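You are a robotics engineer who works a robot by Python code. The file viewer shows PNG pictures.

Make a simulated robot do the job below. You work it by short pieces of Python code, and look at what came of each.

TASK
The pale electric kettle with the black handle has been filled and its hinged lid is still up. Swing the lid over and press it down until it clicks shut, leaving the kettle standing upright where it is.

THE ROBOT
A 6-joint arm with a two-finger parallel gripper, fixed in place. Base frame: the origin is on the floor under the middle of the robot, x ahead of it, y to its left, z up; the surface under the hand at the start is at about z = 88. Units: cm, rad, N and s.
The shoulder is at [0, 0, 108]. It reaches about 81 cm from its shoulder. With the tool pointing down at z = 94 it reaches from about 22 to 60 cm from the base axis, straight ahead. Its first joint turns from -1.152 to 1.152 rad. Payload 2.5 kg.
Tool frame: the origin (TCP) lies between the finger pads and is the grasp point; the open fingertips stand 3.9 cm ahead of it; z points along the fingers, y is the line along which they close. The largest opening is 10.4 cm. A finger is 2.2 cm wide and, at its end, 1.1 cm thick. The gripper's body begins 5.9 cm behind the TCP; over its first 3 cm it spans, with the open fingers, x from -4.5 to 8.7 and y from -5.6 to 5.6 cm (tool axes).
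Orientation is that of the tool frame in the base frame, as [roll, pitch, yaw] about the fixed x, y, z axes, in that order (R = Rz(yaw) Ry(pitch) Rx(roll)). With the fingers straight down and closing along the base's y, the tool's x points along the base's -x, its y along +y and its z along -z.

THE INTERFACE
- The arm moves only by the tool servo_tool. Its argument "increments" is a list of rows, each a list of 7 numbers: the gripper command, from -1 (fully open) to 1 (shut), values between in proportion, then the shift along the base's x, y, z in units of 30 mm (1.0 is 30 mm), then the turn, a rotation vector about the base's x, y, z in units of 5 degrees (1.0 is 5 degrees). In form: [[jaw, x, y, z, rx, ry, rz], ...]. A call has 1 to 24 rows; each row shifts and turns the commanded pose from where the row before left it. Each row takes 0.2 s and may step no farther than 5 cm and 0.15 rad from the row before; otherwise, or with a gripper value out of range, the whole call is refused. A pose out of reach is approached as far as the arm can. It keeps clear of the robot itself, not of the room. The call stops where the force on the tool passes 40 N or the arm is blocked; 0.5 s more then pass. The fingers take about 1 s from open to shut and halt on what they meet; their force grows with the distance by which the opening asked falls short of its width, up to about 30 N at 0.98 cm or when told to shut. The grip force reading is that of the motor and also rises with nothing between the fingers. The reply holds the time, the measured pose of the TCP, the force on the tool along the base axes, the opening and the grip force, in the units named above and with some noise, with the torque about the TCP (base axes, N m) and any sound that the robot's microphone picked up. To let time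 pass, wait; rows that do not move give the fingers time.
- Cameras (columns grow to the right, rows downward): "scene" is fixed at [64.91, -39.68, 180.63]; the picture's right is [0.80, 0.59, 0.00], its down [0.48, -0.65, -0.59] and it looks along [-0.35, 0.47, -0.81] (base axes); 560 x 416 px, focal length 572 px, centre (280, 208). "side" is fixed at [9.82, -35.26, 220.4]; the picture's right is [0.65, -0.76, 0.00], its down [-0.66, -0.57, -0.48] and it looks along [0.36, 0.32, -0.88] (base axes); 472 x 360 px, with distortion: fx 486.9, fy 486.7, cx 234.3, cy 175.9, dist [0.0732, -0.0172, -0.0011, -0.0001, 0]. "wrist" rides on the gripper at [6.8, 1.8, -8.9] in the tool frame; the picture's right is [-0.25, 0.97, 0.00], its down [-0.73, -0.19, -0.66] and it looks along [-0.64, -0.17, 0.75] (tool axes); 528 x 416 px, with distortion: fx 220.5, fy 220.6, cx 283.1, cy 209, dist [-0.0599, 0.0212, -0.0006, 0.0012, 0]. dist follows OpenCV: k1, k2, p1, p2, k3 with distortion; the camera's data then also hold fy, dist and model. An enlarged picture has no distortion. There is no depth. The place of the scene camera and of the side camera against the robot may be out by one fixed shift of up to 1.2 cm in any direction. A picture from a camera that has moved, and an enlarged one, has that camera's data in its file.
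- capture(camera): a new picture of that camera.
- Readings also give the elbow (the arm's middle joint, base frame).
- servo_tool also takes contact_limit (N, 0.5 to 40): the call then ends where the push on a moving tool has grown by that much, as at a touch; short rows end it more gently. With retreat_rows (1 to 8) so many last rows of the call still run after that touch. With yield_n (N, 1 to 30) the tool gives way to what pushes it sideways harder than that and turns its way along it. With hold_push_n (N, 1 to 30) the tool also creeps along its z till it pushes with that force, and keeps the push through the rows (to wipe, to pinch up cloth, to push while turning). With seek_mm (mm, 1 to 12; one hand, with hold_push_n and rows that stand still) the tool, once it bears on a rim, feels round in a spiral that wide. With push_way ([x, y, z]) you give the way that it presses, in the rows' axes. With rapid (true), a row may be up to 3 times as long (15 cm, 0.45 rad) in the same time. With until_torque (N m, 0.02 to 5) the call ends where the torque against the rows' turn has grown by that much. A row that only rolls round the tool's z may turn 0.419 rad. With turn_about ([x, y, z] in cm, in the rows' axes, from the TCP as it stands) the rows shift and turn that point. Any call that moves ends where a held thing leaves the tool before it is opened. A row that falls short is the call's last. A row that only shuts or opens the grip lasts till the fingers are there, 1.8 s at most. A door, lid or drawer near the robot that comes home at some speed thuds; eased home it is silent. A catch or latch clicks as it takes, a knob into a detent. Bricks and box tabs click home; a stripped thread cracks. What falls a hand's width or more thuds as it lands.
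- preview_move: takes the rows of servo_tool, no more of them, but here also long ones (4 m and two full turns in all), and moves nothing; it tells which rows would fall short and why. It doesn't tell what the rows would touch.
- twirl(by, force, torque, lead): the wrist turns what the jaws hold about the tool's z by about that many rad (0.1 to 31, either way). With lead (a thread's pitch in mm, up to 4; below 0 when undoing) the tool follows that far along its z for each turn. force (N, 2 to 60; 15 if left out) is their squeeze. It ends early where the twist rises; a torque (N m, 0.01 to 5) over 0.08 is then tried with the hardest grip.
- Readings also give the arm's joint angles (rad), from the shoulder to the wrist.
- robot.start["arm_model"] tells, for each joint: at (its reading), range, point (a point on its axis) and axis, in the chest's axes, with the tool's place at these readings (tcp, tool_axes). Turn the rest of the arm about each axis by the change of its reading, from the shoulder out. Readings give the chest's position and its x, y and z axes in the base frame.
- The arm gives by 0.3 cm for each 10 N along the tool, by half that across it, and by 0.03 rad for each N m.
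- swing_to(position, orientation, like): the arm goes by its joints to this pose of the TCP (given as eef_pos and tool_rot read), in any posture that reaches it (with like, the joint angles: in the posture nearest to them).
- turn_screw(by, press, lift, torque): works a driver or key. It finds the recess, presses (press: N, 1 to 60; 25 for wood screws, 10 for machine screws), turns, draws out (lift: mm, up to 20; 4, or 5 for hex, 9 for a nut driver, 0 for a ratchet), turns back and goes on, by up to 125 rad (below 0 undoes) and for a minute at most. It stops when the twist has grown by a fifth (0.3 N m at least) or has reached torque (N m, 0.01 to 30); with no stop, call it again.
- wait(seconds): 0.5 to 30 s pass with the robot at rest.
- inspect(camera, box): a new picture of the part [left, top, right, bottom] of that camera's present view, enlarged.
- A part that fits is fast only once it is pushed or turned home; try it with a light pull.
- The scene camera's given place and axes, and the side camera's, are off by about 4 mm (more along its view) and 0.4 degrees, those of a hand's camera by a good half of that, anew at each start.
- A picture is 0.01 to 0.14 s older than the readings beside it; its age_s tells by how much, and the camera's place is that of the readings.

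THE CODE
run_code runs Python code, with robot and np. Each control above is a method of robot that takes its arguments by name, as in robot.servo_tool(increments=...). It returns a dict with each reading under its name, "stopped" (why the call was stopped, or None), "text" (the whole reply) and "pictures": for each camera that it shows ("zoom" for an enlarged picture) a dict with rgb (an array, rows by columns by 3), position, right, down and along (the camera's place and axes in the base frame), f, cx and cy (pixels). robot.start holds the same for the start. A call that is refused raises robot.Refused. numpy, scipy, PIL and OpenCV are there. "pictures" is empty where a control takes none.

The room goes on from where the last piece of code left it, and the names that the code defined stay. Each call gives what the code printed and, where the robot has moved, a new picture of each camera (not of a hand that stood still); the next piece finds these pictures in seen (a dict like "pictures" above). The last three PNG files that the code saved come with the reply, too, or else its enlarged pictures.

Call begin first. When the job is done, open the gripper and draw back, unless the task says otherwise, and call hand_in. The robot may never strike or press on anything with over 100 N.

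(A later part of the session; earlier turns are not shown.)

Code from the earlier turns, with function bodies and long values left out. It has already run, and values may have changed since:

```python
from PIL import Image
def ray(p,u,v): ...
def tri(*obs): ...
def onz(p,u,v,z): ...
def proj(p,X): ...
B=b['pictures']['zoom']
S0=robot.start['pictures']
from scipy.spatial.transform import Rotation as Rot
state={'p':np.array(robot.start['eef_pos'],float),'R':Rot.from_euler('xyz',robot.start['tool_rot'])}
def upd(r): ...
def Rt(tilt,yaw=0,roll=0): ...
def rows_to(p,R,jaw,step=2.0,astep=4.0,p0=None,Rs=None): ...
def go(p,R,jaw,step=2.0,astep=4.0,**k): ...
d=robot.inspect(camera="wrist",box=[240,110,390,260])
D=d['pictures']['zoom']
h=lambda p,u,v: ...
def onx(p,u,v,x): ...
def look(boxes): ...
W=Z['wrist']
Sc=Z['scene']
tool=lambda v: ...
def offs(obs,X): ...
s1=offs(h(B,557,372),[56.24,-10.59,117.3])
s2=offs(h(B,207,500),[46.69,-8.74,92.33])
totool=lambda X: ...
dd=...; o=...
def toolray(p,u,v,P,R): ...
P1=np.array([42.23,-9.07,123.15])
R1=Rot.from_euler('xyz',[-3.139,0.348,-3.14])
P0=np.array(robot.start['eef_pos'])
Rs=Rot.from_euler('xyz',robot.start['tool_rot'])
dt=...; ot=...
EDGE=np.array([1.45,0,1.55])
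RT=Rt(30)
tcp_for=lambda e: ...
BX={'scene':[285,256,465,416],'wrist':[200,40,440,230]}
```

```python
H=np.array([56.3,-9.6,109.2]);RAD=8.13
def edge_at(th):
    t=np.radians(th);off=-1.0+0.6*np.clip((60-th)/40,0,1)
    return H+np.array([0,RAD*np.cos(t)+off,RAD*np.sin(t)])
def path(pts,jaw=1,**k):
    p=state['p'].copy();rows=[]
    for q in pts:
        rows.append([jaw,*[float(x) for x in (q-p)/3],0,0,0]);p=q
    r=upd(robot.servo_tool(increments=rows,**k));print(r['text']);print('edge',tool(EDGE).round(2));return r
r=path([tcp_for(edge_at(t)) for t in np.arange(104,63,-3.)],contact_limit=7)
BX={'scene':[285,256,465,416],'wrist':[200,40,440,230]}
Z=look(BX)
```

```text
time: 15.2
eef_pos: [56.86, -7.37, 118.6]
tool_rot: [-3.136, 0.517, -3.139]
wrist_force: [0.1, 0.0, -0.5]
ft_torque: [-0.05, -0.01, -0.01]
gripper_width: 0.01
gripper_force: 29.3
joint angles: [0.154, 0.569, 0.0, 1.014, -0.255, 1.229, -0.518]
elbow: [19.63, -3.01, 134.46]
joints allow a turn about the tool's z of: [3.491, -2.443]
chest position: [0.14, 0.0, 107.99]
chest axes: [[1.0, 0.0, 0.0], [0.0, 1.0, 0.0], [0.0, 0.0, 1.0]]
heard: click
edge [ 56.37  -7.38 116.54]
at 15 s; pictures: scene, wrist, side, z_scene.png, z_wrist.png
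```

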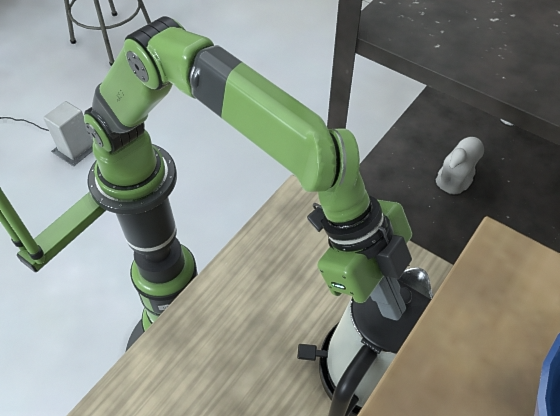

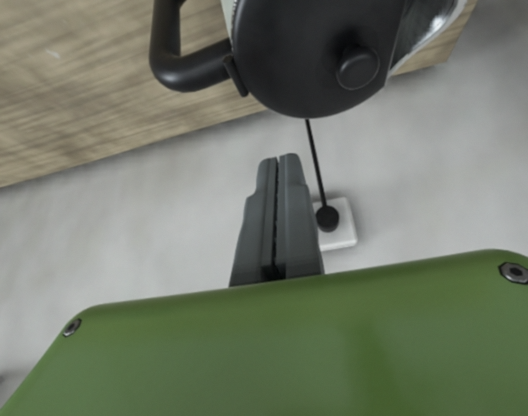

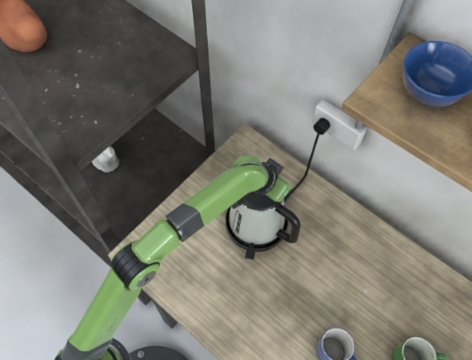

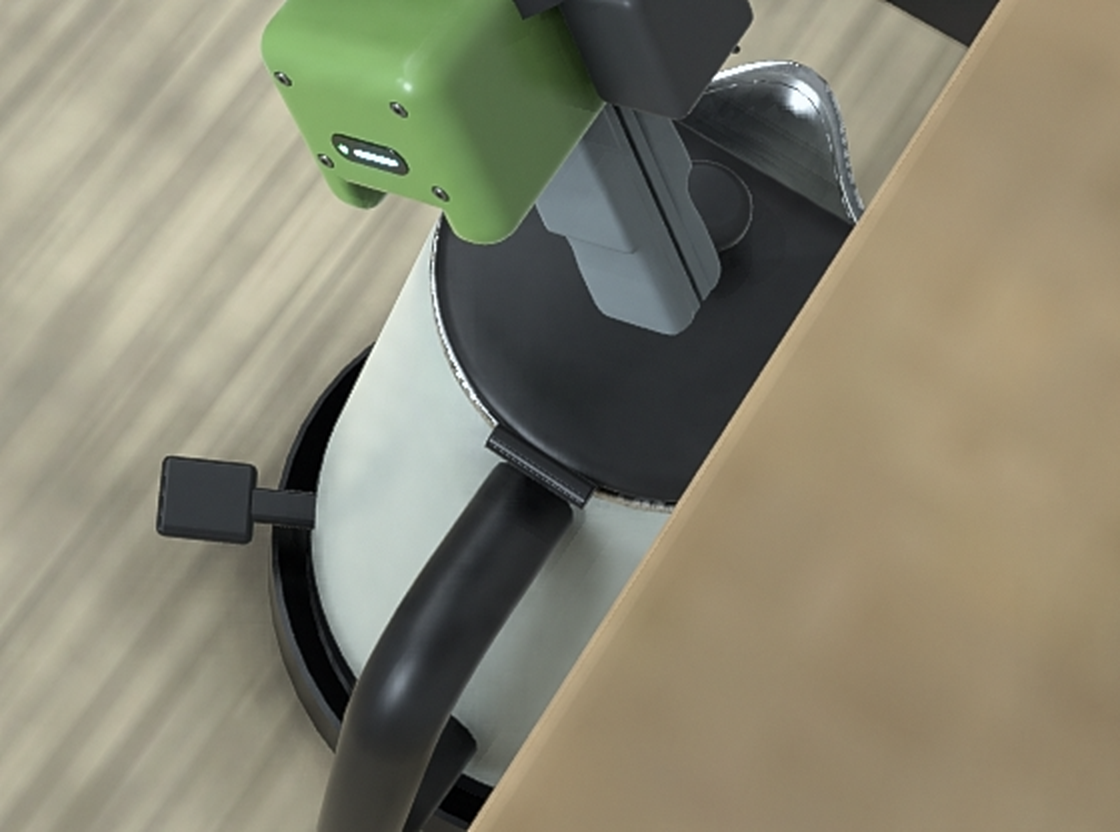

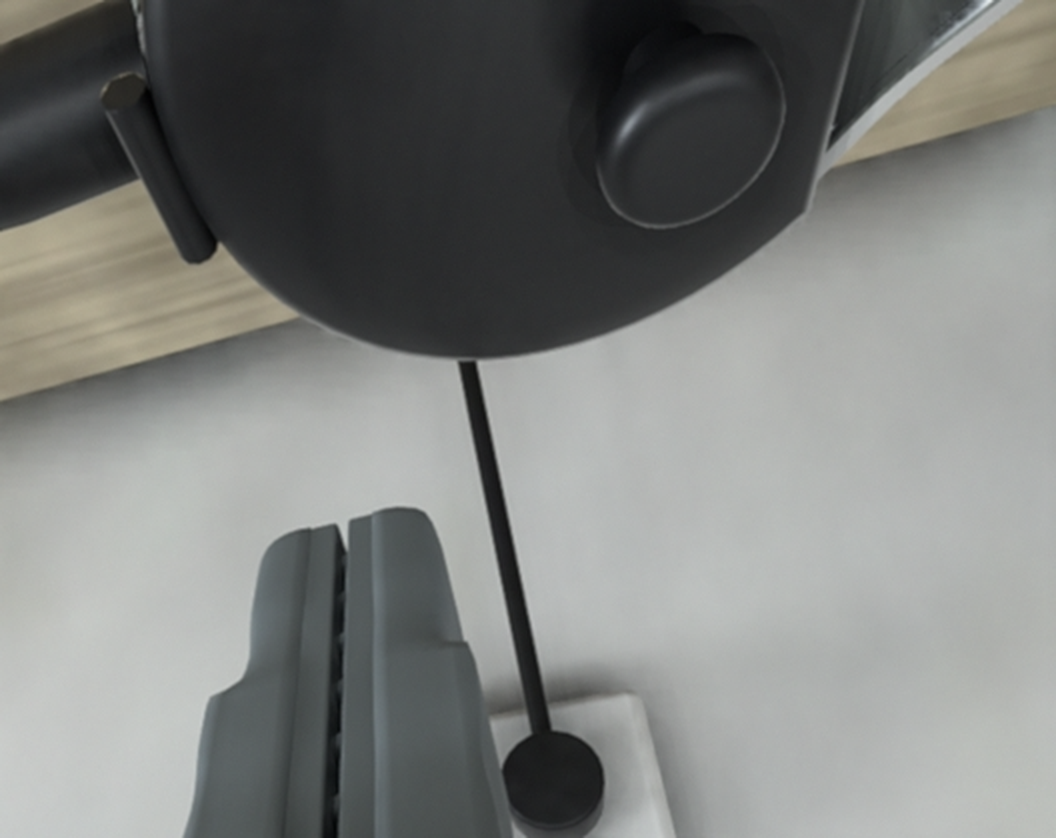

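```python
W2=Z['wrist'];Sc2=dict(Z['scene']);Sc2['position']=Sc2['position']+s1
print('knob top',tri(h(W2,692,143),h(Sc2,706,205)))
print('hinge near end',tri(h(W2,123,92),h(Sc2,490,438)),'far',tri(h(W2,200,248),h(Sc2,587,495)))
r=go(tcp_for([56.3,-2.0,114.2]),RT,1,step=0.8,contact_limit=4)
print(tool(EDGE).round(2))
Z=look({'scene':[285,226,465,386],'wrist':[160,30,400,220]})
```

```text
knob top (array([ 56.27,  -1.94, 112.03]), [0.05, 0.05])
hinge near end (array([ 54.93,  -9.36, 109.52]), [0.17, 0.17]) far (array([ 57.64,  -9.28, 109.6 ]), [0.11, 0.11])
time: 17.9
eef_pos: [56.77, -1.96, 116.26]
tool_rot: [3.139, 0.526, 3.141]
wrist_force: [0.0, 1.0, 0.0]
ft_torque: [0.0, -0.02, -0.02]
gripper_width: 0.01
gripper_force: 28.8
joint angles: [0.042, 0.536, 0.0, 1.157, -0.264, 1.08, -0.344]
elbow: [19.32, -0.63, 135.13]
joints allow a turn about the tool's z of: [3.316, -2.618]
chest position: [0.14, 0.0, 107.99]
chest axes: [[1.0, 0.0, 0.0], [0.0, 1.0, 0.0], [0.0, 0.0, 1.0]]
[ 56.29  -1.96 114.19]
at 18 s; pictures: scene, wrist, side, z_scene.png, z_wrist.png
```

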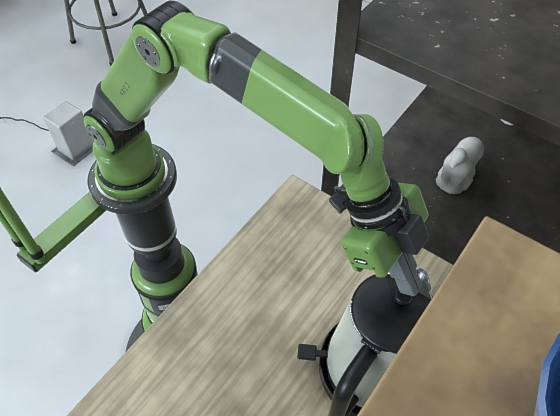

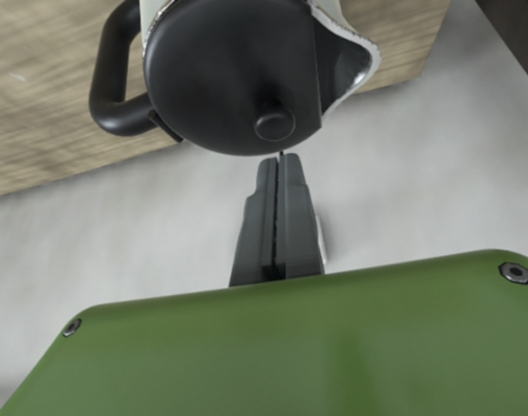

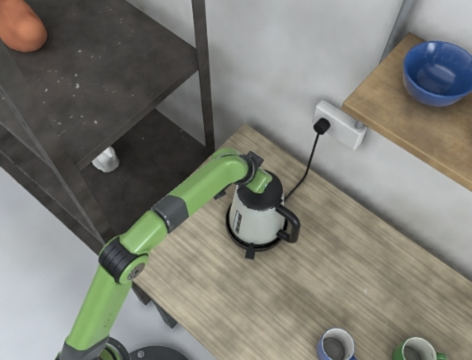

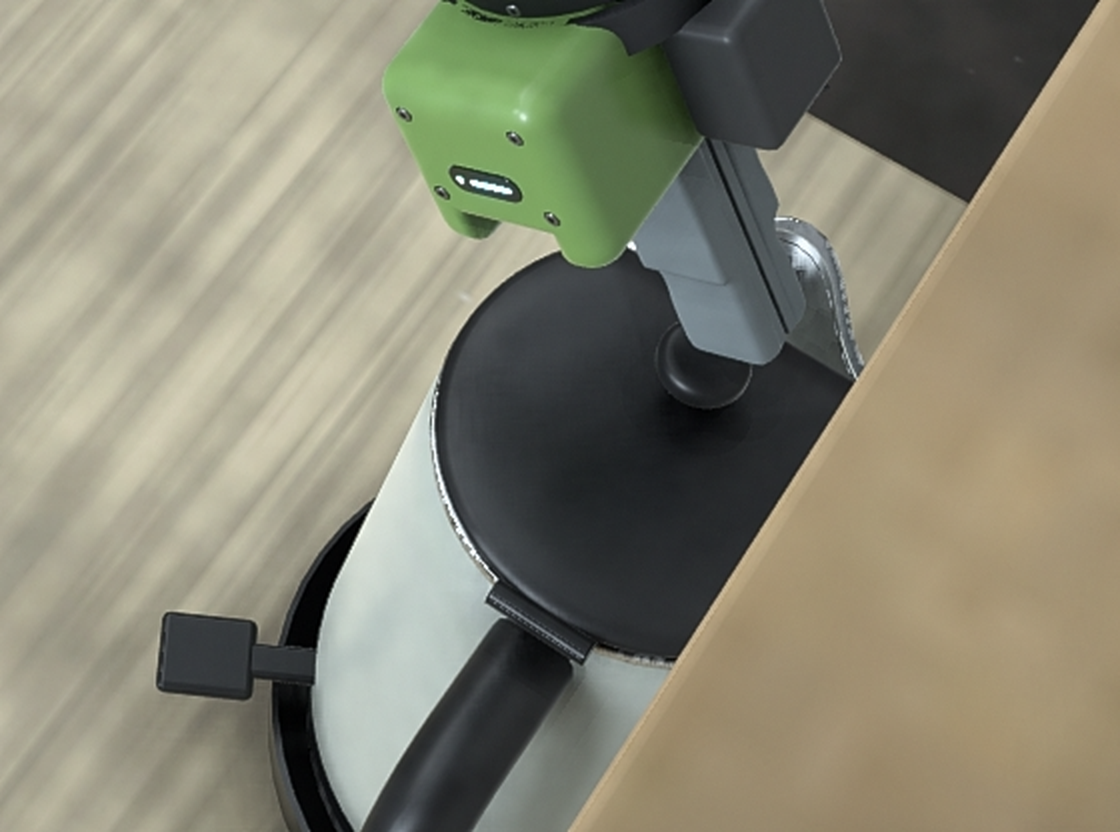

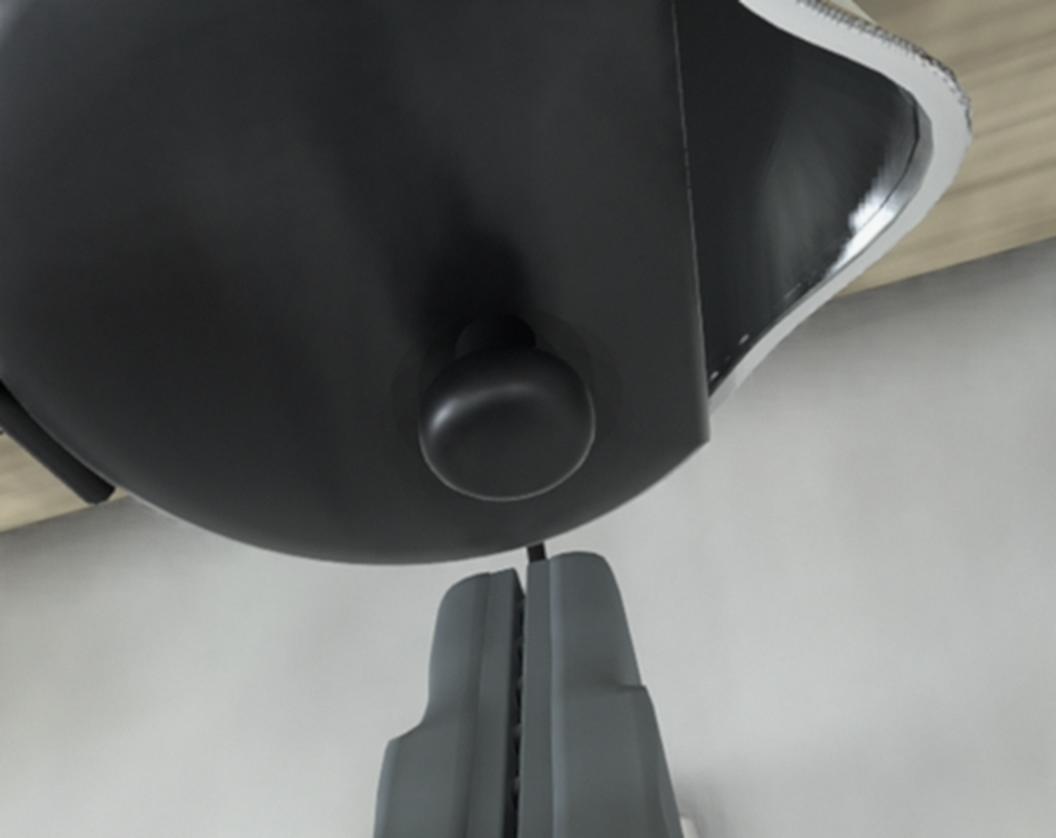

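```python
def brief(r):
    upd(r);print(r['time'],'edge',tool(EDGE).round(2),'F',r['wrist_force'],'stop',r['stopped'],[l for l in r['text'].split('\n') if 'heard' in l])
r=robot.servo_tool(increments=[[1,0,0,-0.15/3,0,0,0]]*18,contact_limit=3);brief(r)
for i in range(8):
    if r['wrist_force'][2]>16: break
    r=robot.servo_tool(increments=[[1,0,0,-0.12/3,0,0,0]]+[[1,0,0,0,0,0,0]]*3,contact_limit=15);brief(r)
Z=look({'scene':[285,226,465,386],'wrist':[160,30,400,220]})
```

```text
21.4 edge [ 56.42  -1.94 112.56] F [-0.3, 1.2, 0.8] stop stopped in row 15: the force on the tool changed by as much as was asked; the commanded pose now lies on the row's line, as far along as the tool got []
22.4 edge [ 56.42  -1.94 112.56] F [0.6, -0.1, 2.9] stop None []
23.4 edge [ 56.42  -1.94 112.55] F [0.3, 1.0, 4.9] stop None []
24.4 edge [ 56.4   -1.94 112.55] F [2.2, 0.5, 5.8] stop None []
25.4 edge [ 56.4   -1.94 112.55] F [2.2, 1.5, 8.4] stop None []
26.4 edge [ 56.4   -1.94 112.54] F [1.8, 1.0, 10.0] stop None []
27.4 edge [ 56.41  -1.95 112.54] F [-0.5, 0.1, 11.8] stop None []
28.4 edge [ 56.41  -1.94 112.54] F [-1.0, 0.3, 14.0] stop None []
29.4 edge [ 56.41  -1.95 112.53] F [1.7, 1.7, 14.6] stop None []
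at 29 s; pictures: scene, wrist, side, z_scene.png, z_wrist.png
```

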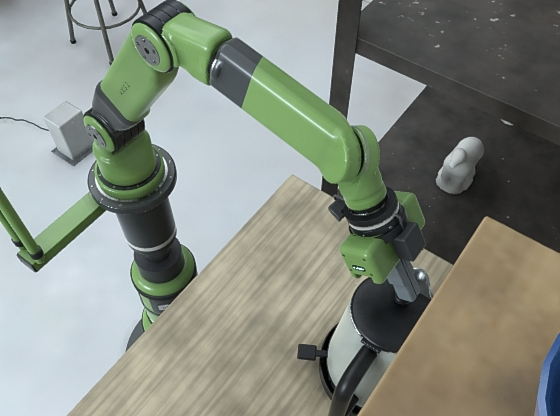

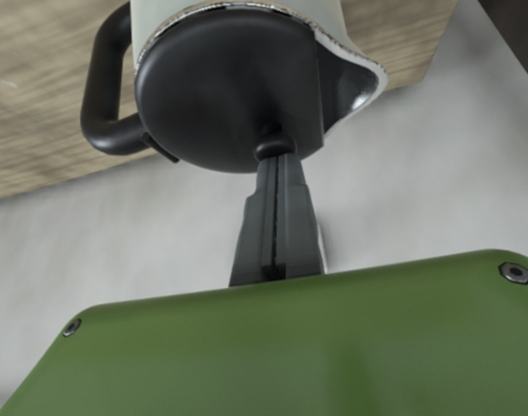

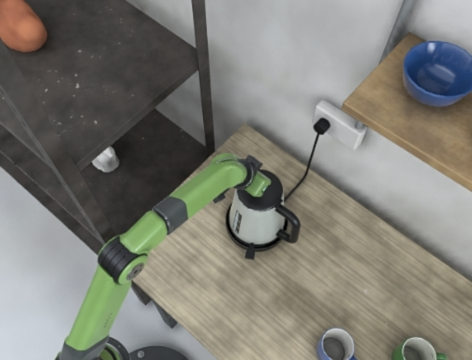

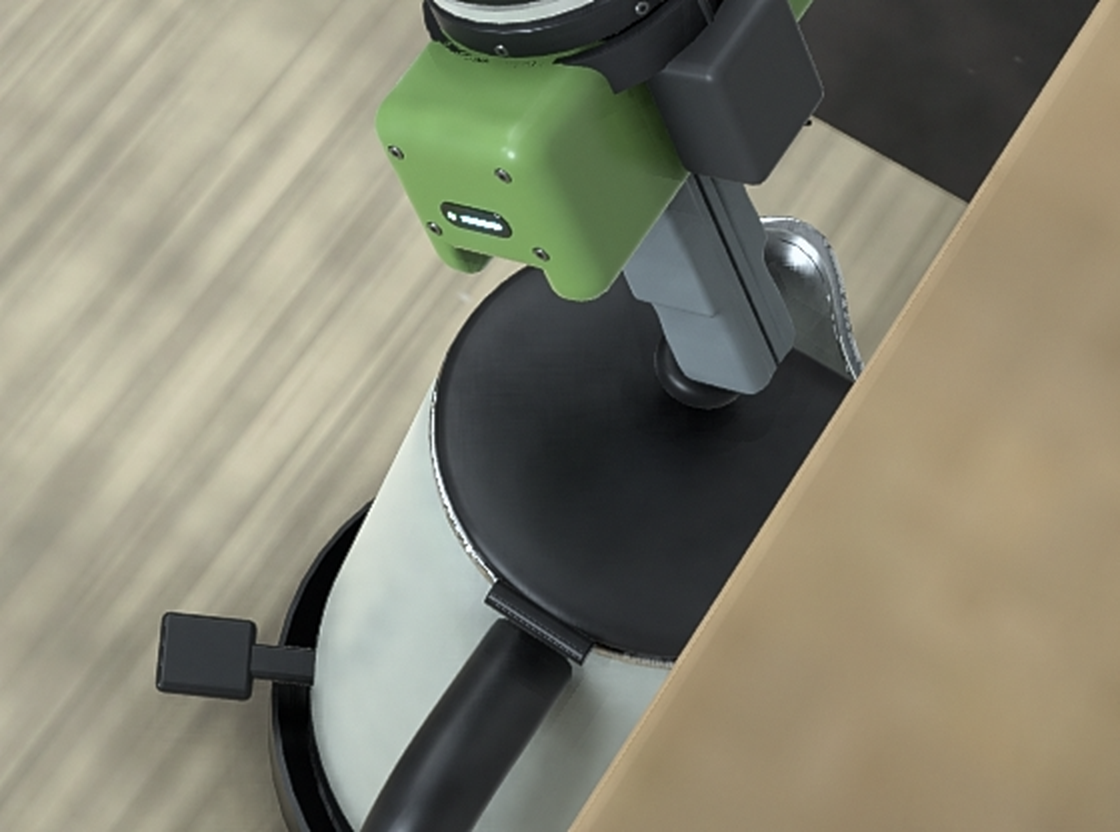

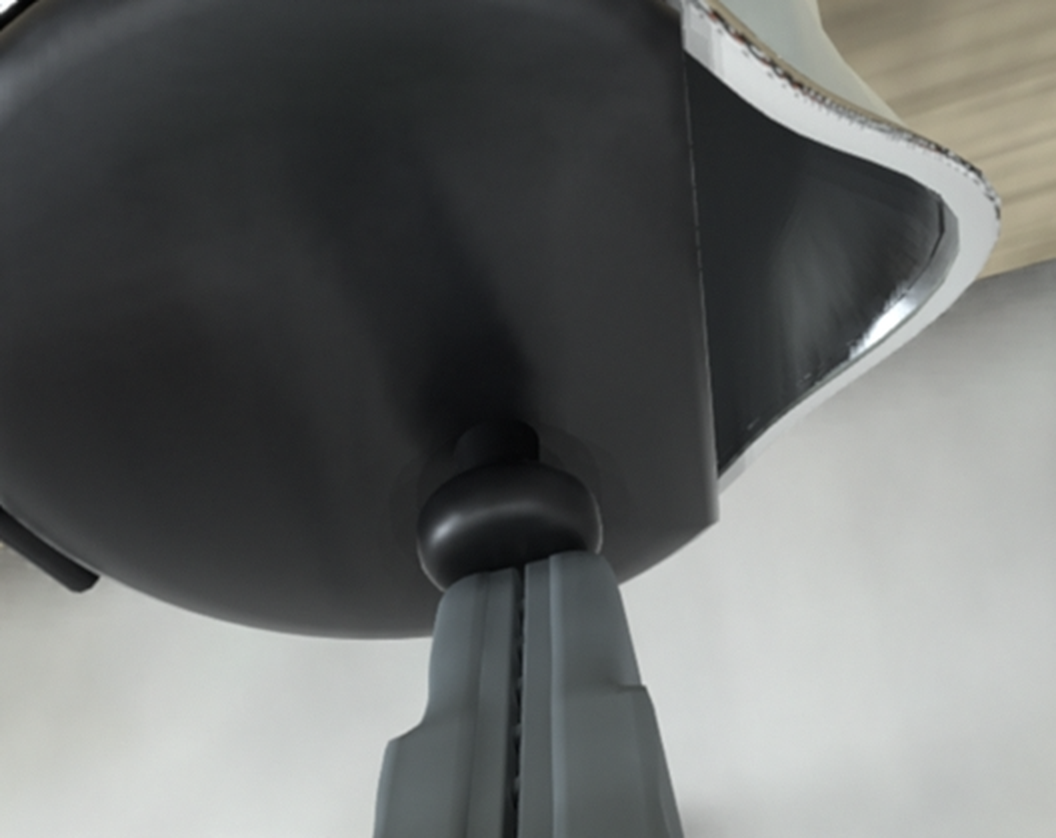

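```python
for i in range(5):
    if r['wrist_force'][2]>22: break
    r=robot.servo_tool(increments=[[1,0,0,-0.13/3,0,0,0]]+[[1,0,0,0,0,0,0]]*3,contact_limit=12);brief(r)
r=robot.servo_tool(increments=[[1,0,0,0.3/3,0,0,0]]*6+[[1,0,0,1/3,0,0,0]]*4);brief(r)
r=go([44,-4,119],Rt(30),1,step=1.5);
r=go([42,-4,110],Rt(35),1,step=1.5,contact_limit=5);
Z=look({'scene':[285,226,465,386],'side':[205,150,325,270]})
```

```text
30.4 edge [ 56.41  -1.95 112.53] F [-1.0, 1.0, 18.3] stop None []
31.4 edge [ 56.41  -1.95 112.53] F [-1.5, 1.0, 19.3] stop None []
32.4 edge [ 56.42  -1.95 112.52] F [-2.2, 1.0, 22.6] stop None []
34.7 edge [ 56.2   -2.07 116.83] F [0.7, 0.2, -0.1] stop None []
time: 36.9
eef_pos: [44.08, -3.77, 118.96]
tool_rot: [3.138, 0.526, 3.139]
wrist_force: [0.0, 0.4, -0.6]
ft_torque: [0.02, 0.01, 0.01]
gripper_width: 0.01
gripper_force: 29.9
joint angles: [0.115, 0.124, 0.0, 1.674, -0.173, 0.958, -0.408]
elbow: [6.84, -1.08, 140.5]
joints allow a turn about the tool's z of: [3.316, -2.618]
chest position: [0.14, 0.0, 107.99]
chest axes: [[1.0, 0.0, 0.0], [0.0, 1.0, 0.0], [0.0, 0.0, 1.0]]
time: 41.0
eef_pos: [41.92, -3.89, 110.01]
tool_rot: [-3.134, 0.612, -3.137]
wrist_force: [-0.2, -0.3, 0.5]
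ft_torque: [-0.01, 0.03, -0.02]
gripper_width: 0.01
gripper_force: 29.2
joint angles: [0.126, 0.117, 0.0, 2.068, 0.091, 0.41, -0.391]
elbow: [6.76, -0.99, 140.7]
joints allow a turn about the tool's z of: [3.316, -2.618]
chest position: [0.14, 0.0, 107.99]
chest axes: [[1.0, 0.0, 0.0], [0.0, 1.0, 0.0], [0.0, 0.0, 1.0]]
at 41 s; pictures: scene, wrist, side, z_scene.png, z_side.png
```

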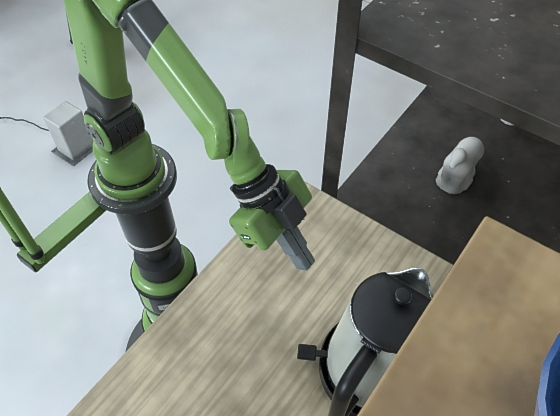

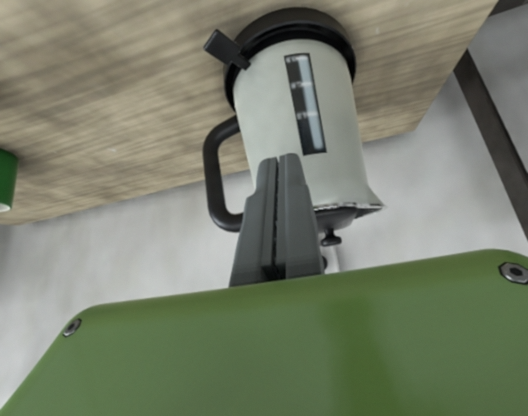

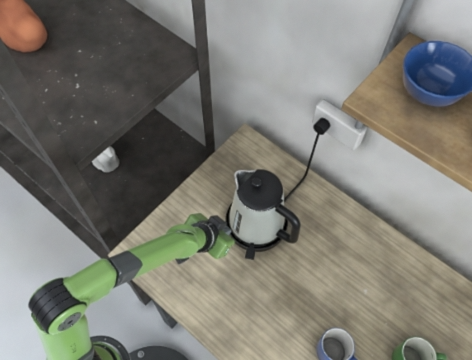

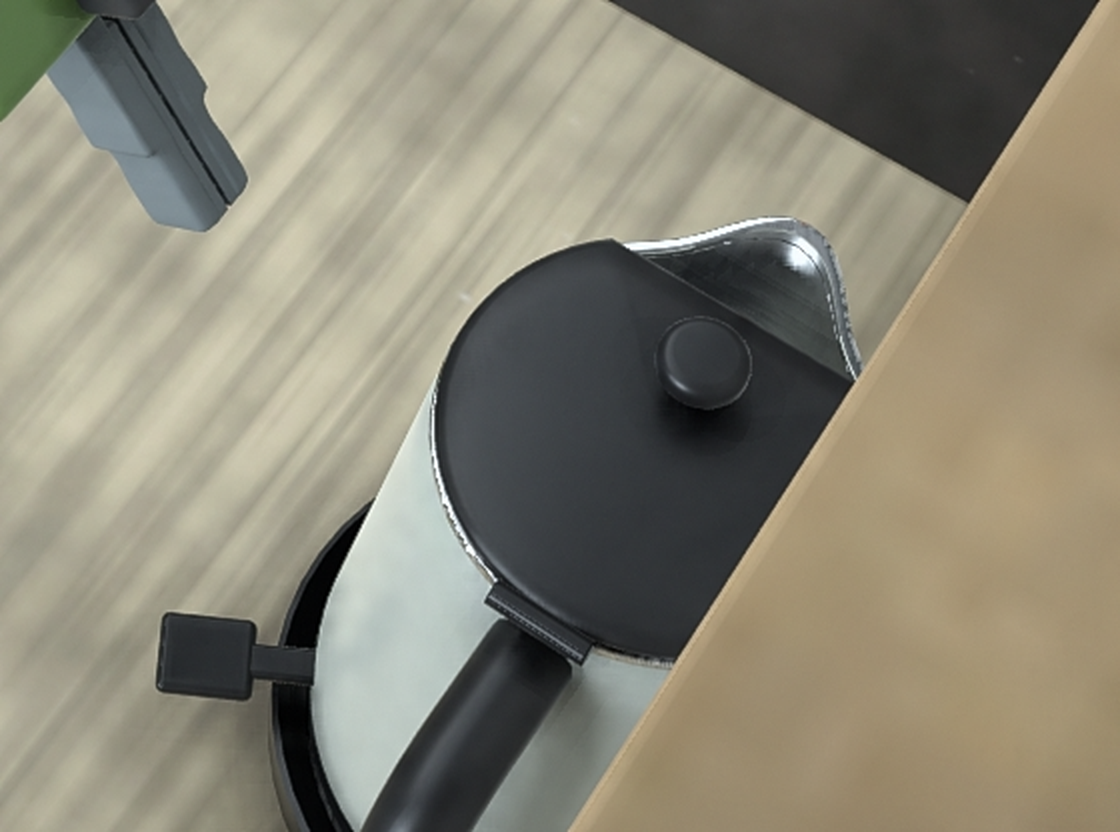

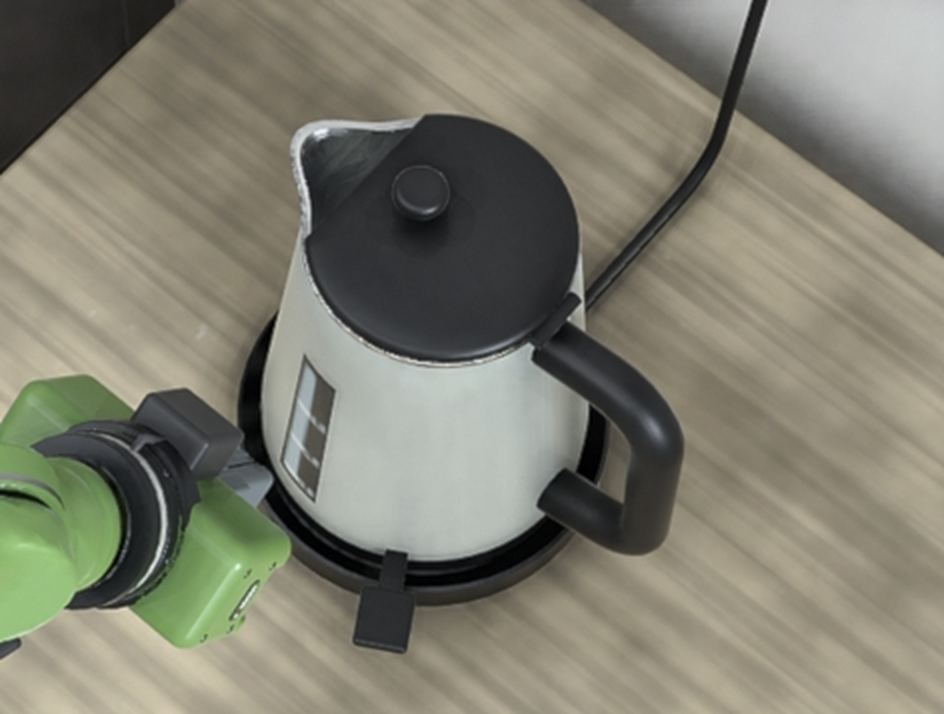

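```python
r=robot.servo_tool(increments=[[-1,0,0,0,0,0,0]]*2);brief(r)
Z=look({'wrist':[230,165,395,265]})
r=go([32,-9,124],Rt(15),-1,step=1.5)
r=robot.wait(seconds=2);print(r['text'])
Z=look({'side':[205,150,325,270]})
```

```text
42.4 edge [ 41.72  -3.92 108.05] F [0.1, 0.0, -0.2] stop None []
time: 45.3
eef_pos: [31.8, -8.88, 123.87]
tool_rot: [3.133, 0.267, 3.139]
wrist_force: [0.5, 0.6, -0.6]
ft_torque: [-0.02, 0.0, -0.03]
gripper_width: 10.4
gripper_force: 0.1
joint angles: [0.333, -0.056, 0.0, 1.621, -0.372, 1.585, -0.812]
elbow: [0.8, -0.18, 141.16]
joints allow a turn about the tool's z of: [3.665, -2.094]
chest position: [0.14, 0.0, 107.99]
chest axes: [[1.0, 0.0, 0.0], [0.0, 1.0, 0.0], [0.0, 0.0, 1.0]]
time: 47.3
eef_pos: [31.83, -8.88, 123.84]
tool_rot: [3.133, 0.267, 3.139]
wrist_force: [-0.2, 0.0, 0.1]
mean force: [-0.01, -0.12, 0.08]
ft_torque: [-0.02, 0.03, 0.0]
gripper_width: 10.4
gripper_force: 0.1
joint angles: [0.333, -0.056, 0.0, 1.621, -0.372, 1.583, -0.812]
elbow: [0.8, -0.18, 141.16]
chest position: [0.14, 0.0, 107.99]
chest axes: [[1.0, 0.0, 0.0], [0.0, 1.0, 0.0], [0.0, 0.0, 1.0]]
at 47 s; pictures: scene, wrist, side, z_wrist.png, z_side.png
```

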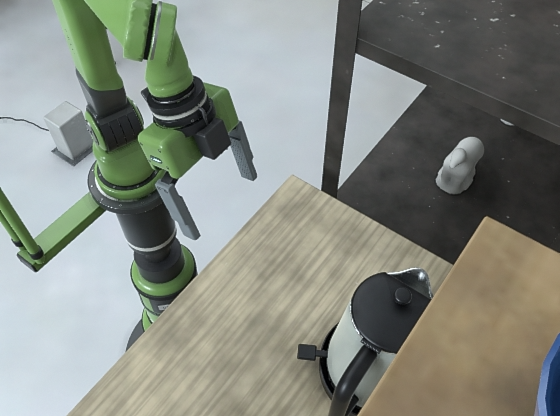

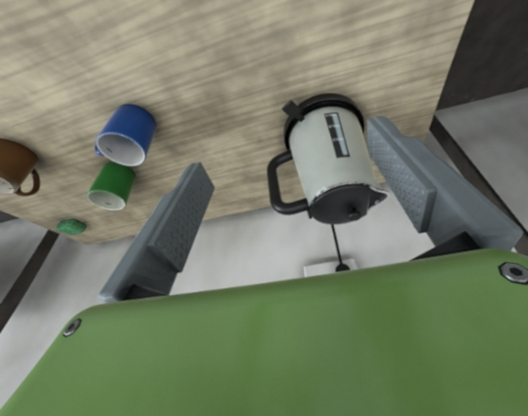

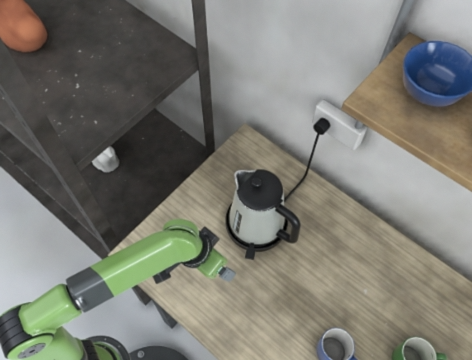

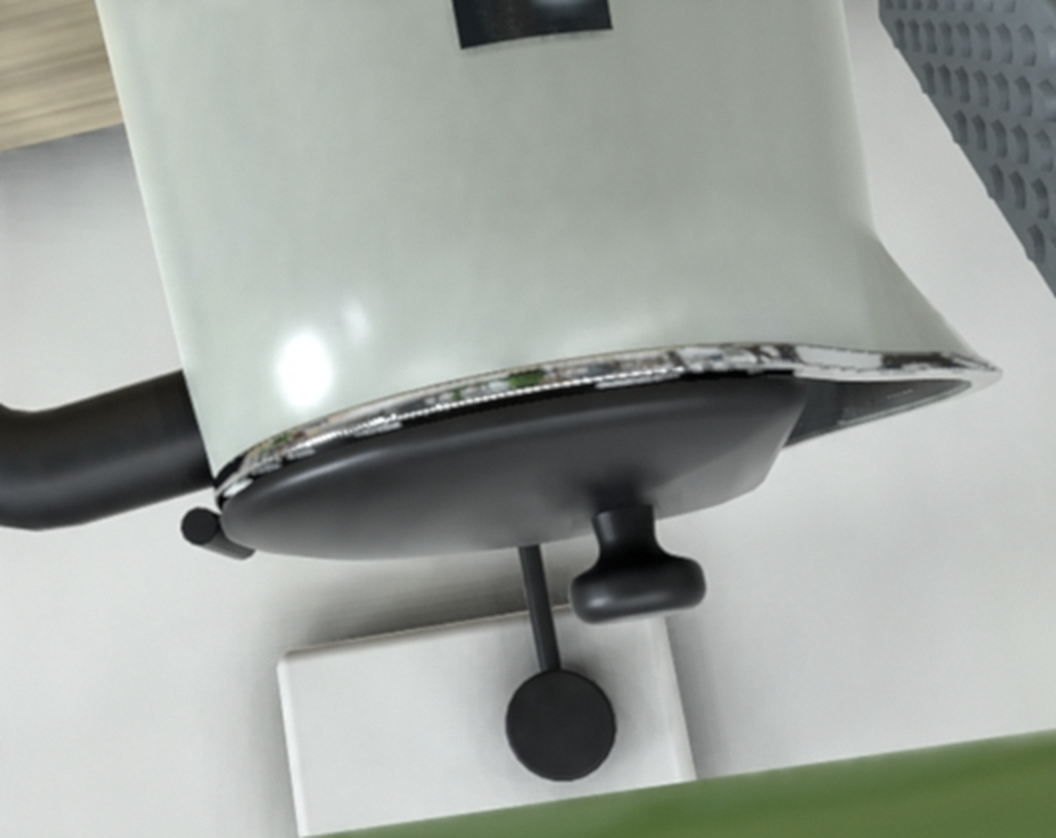

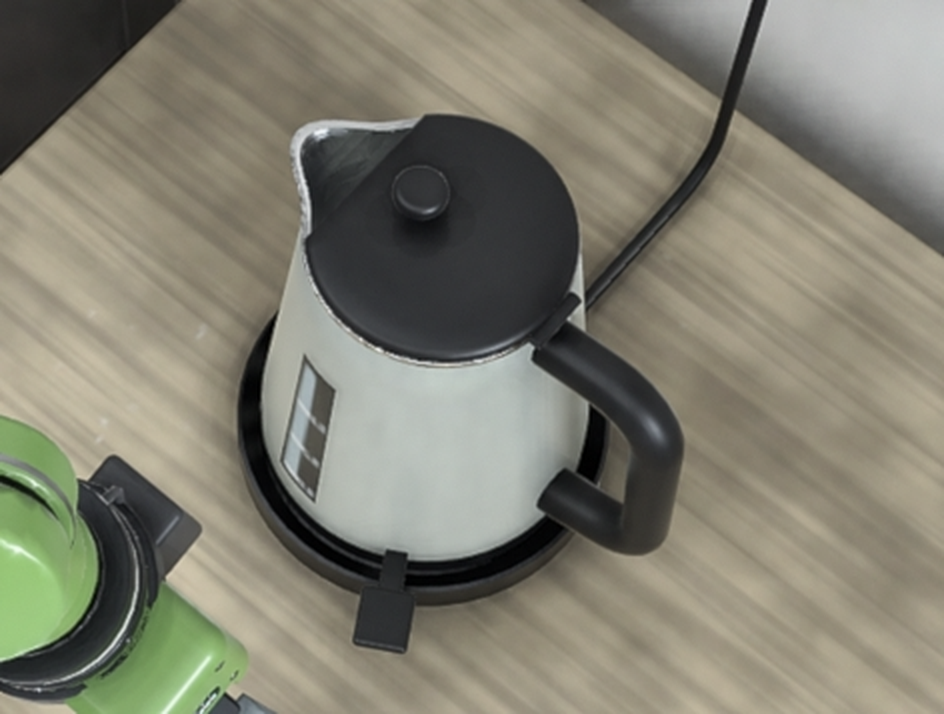

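Request:
hand_in()

```text
Handed in.
```

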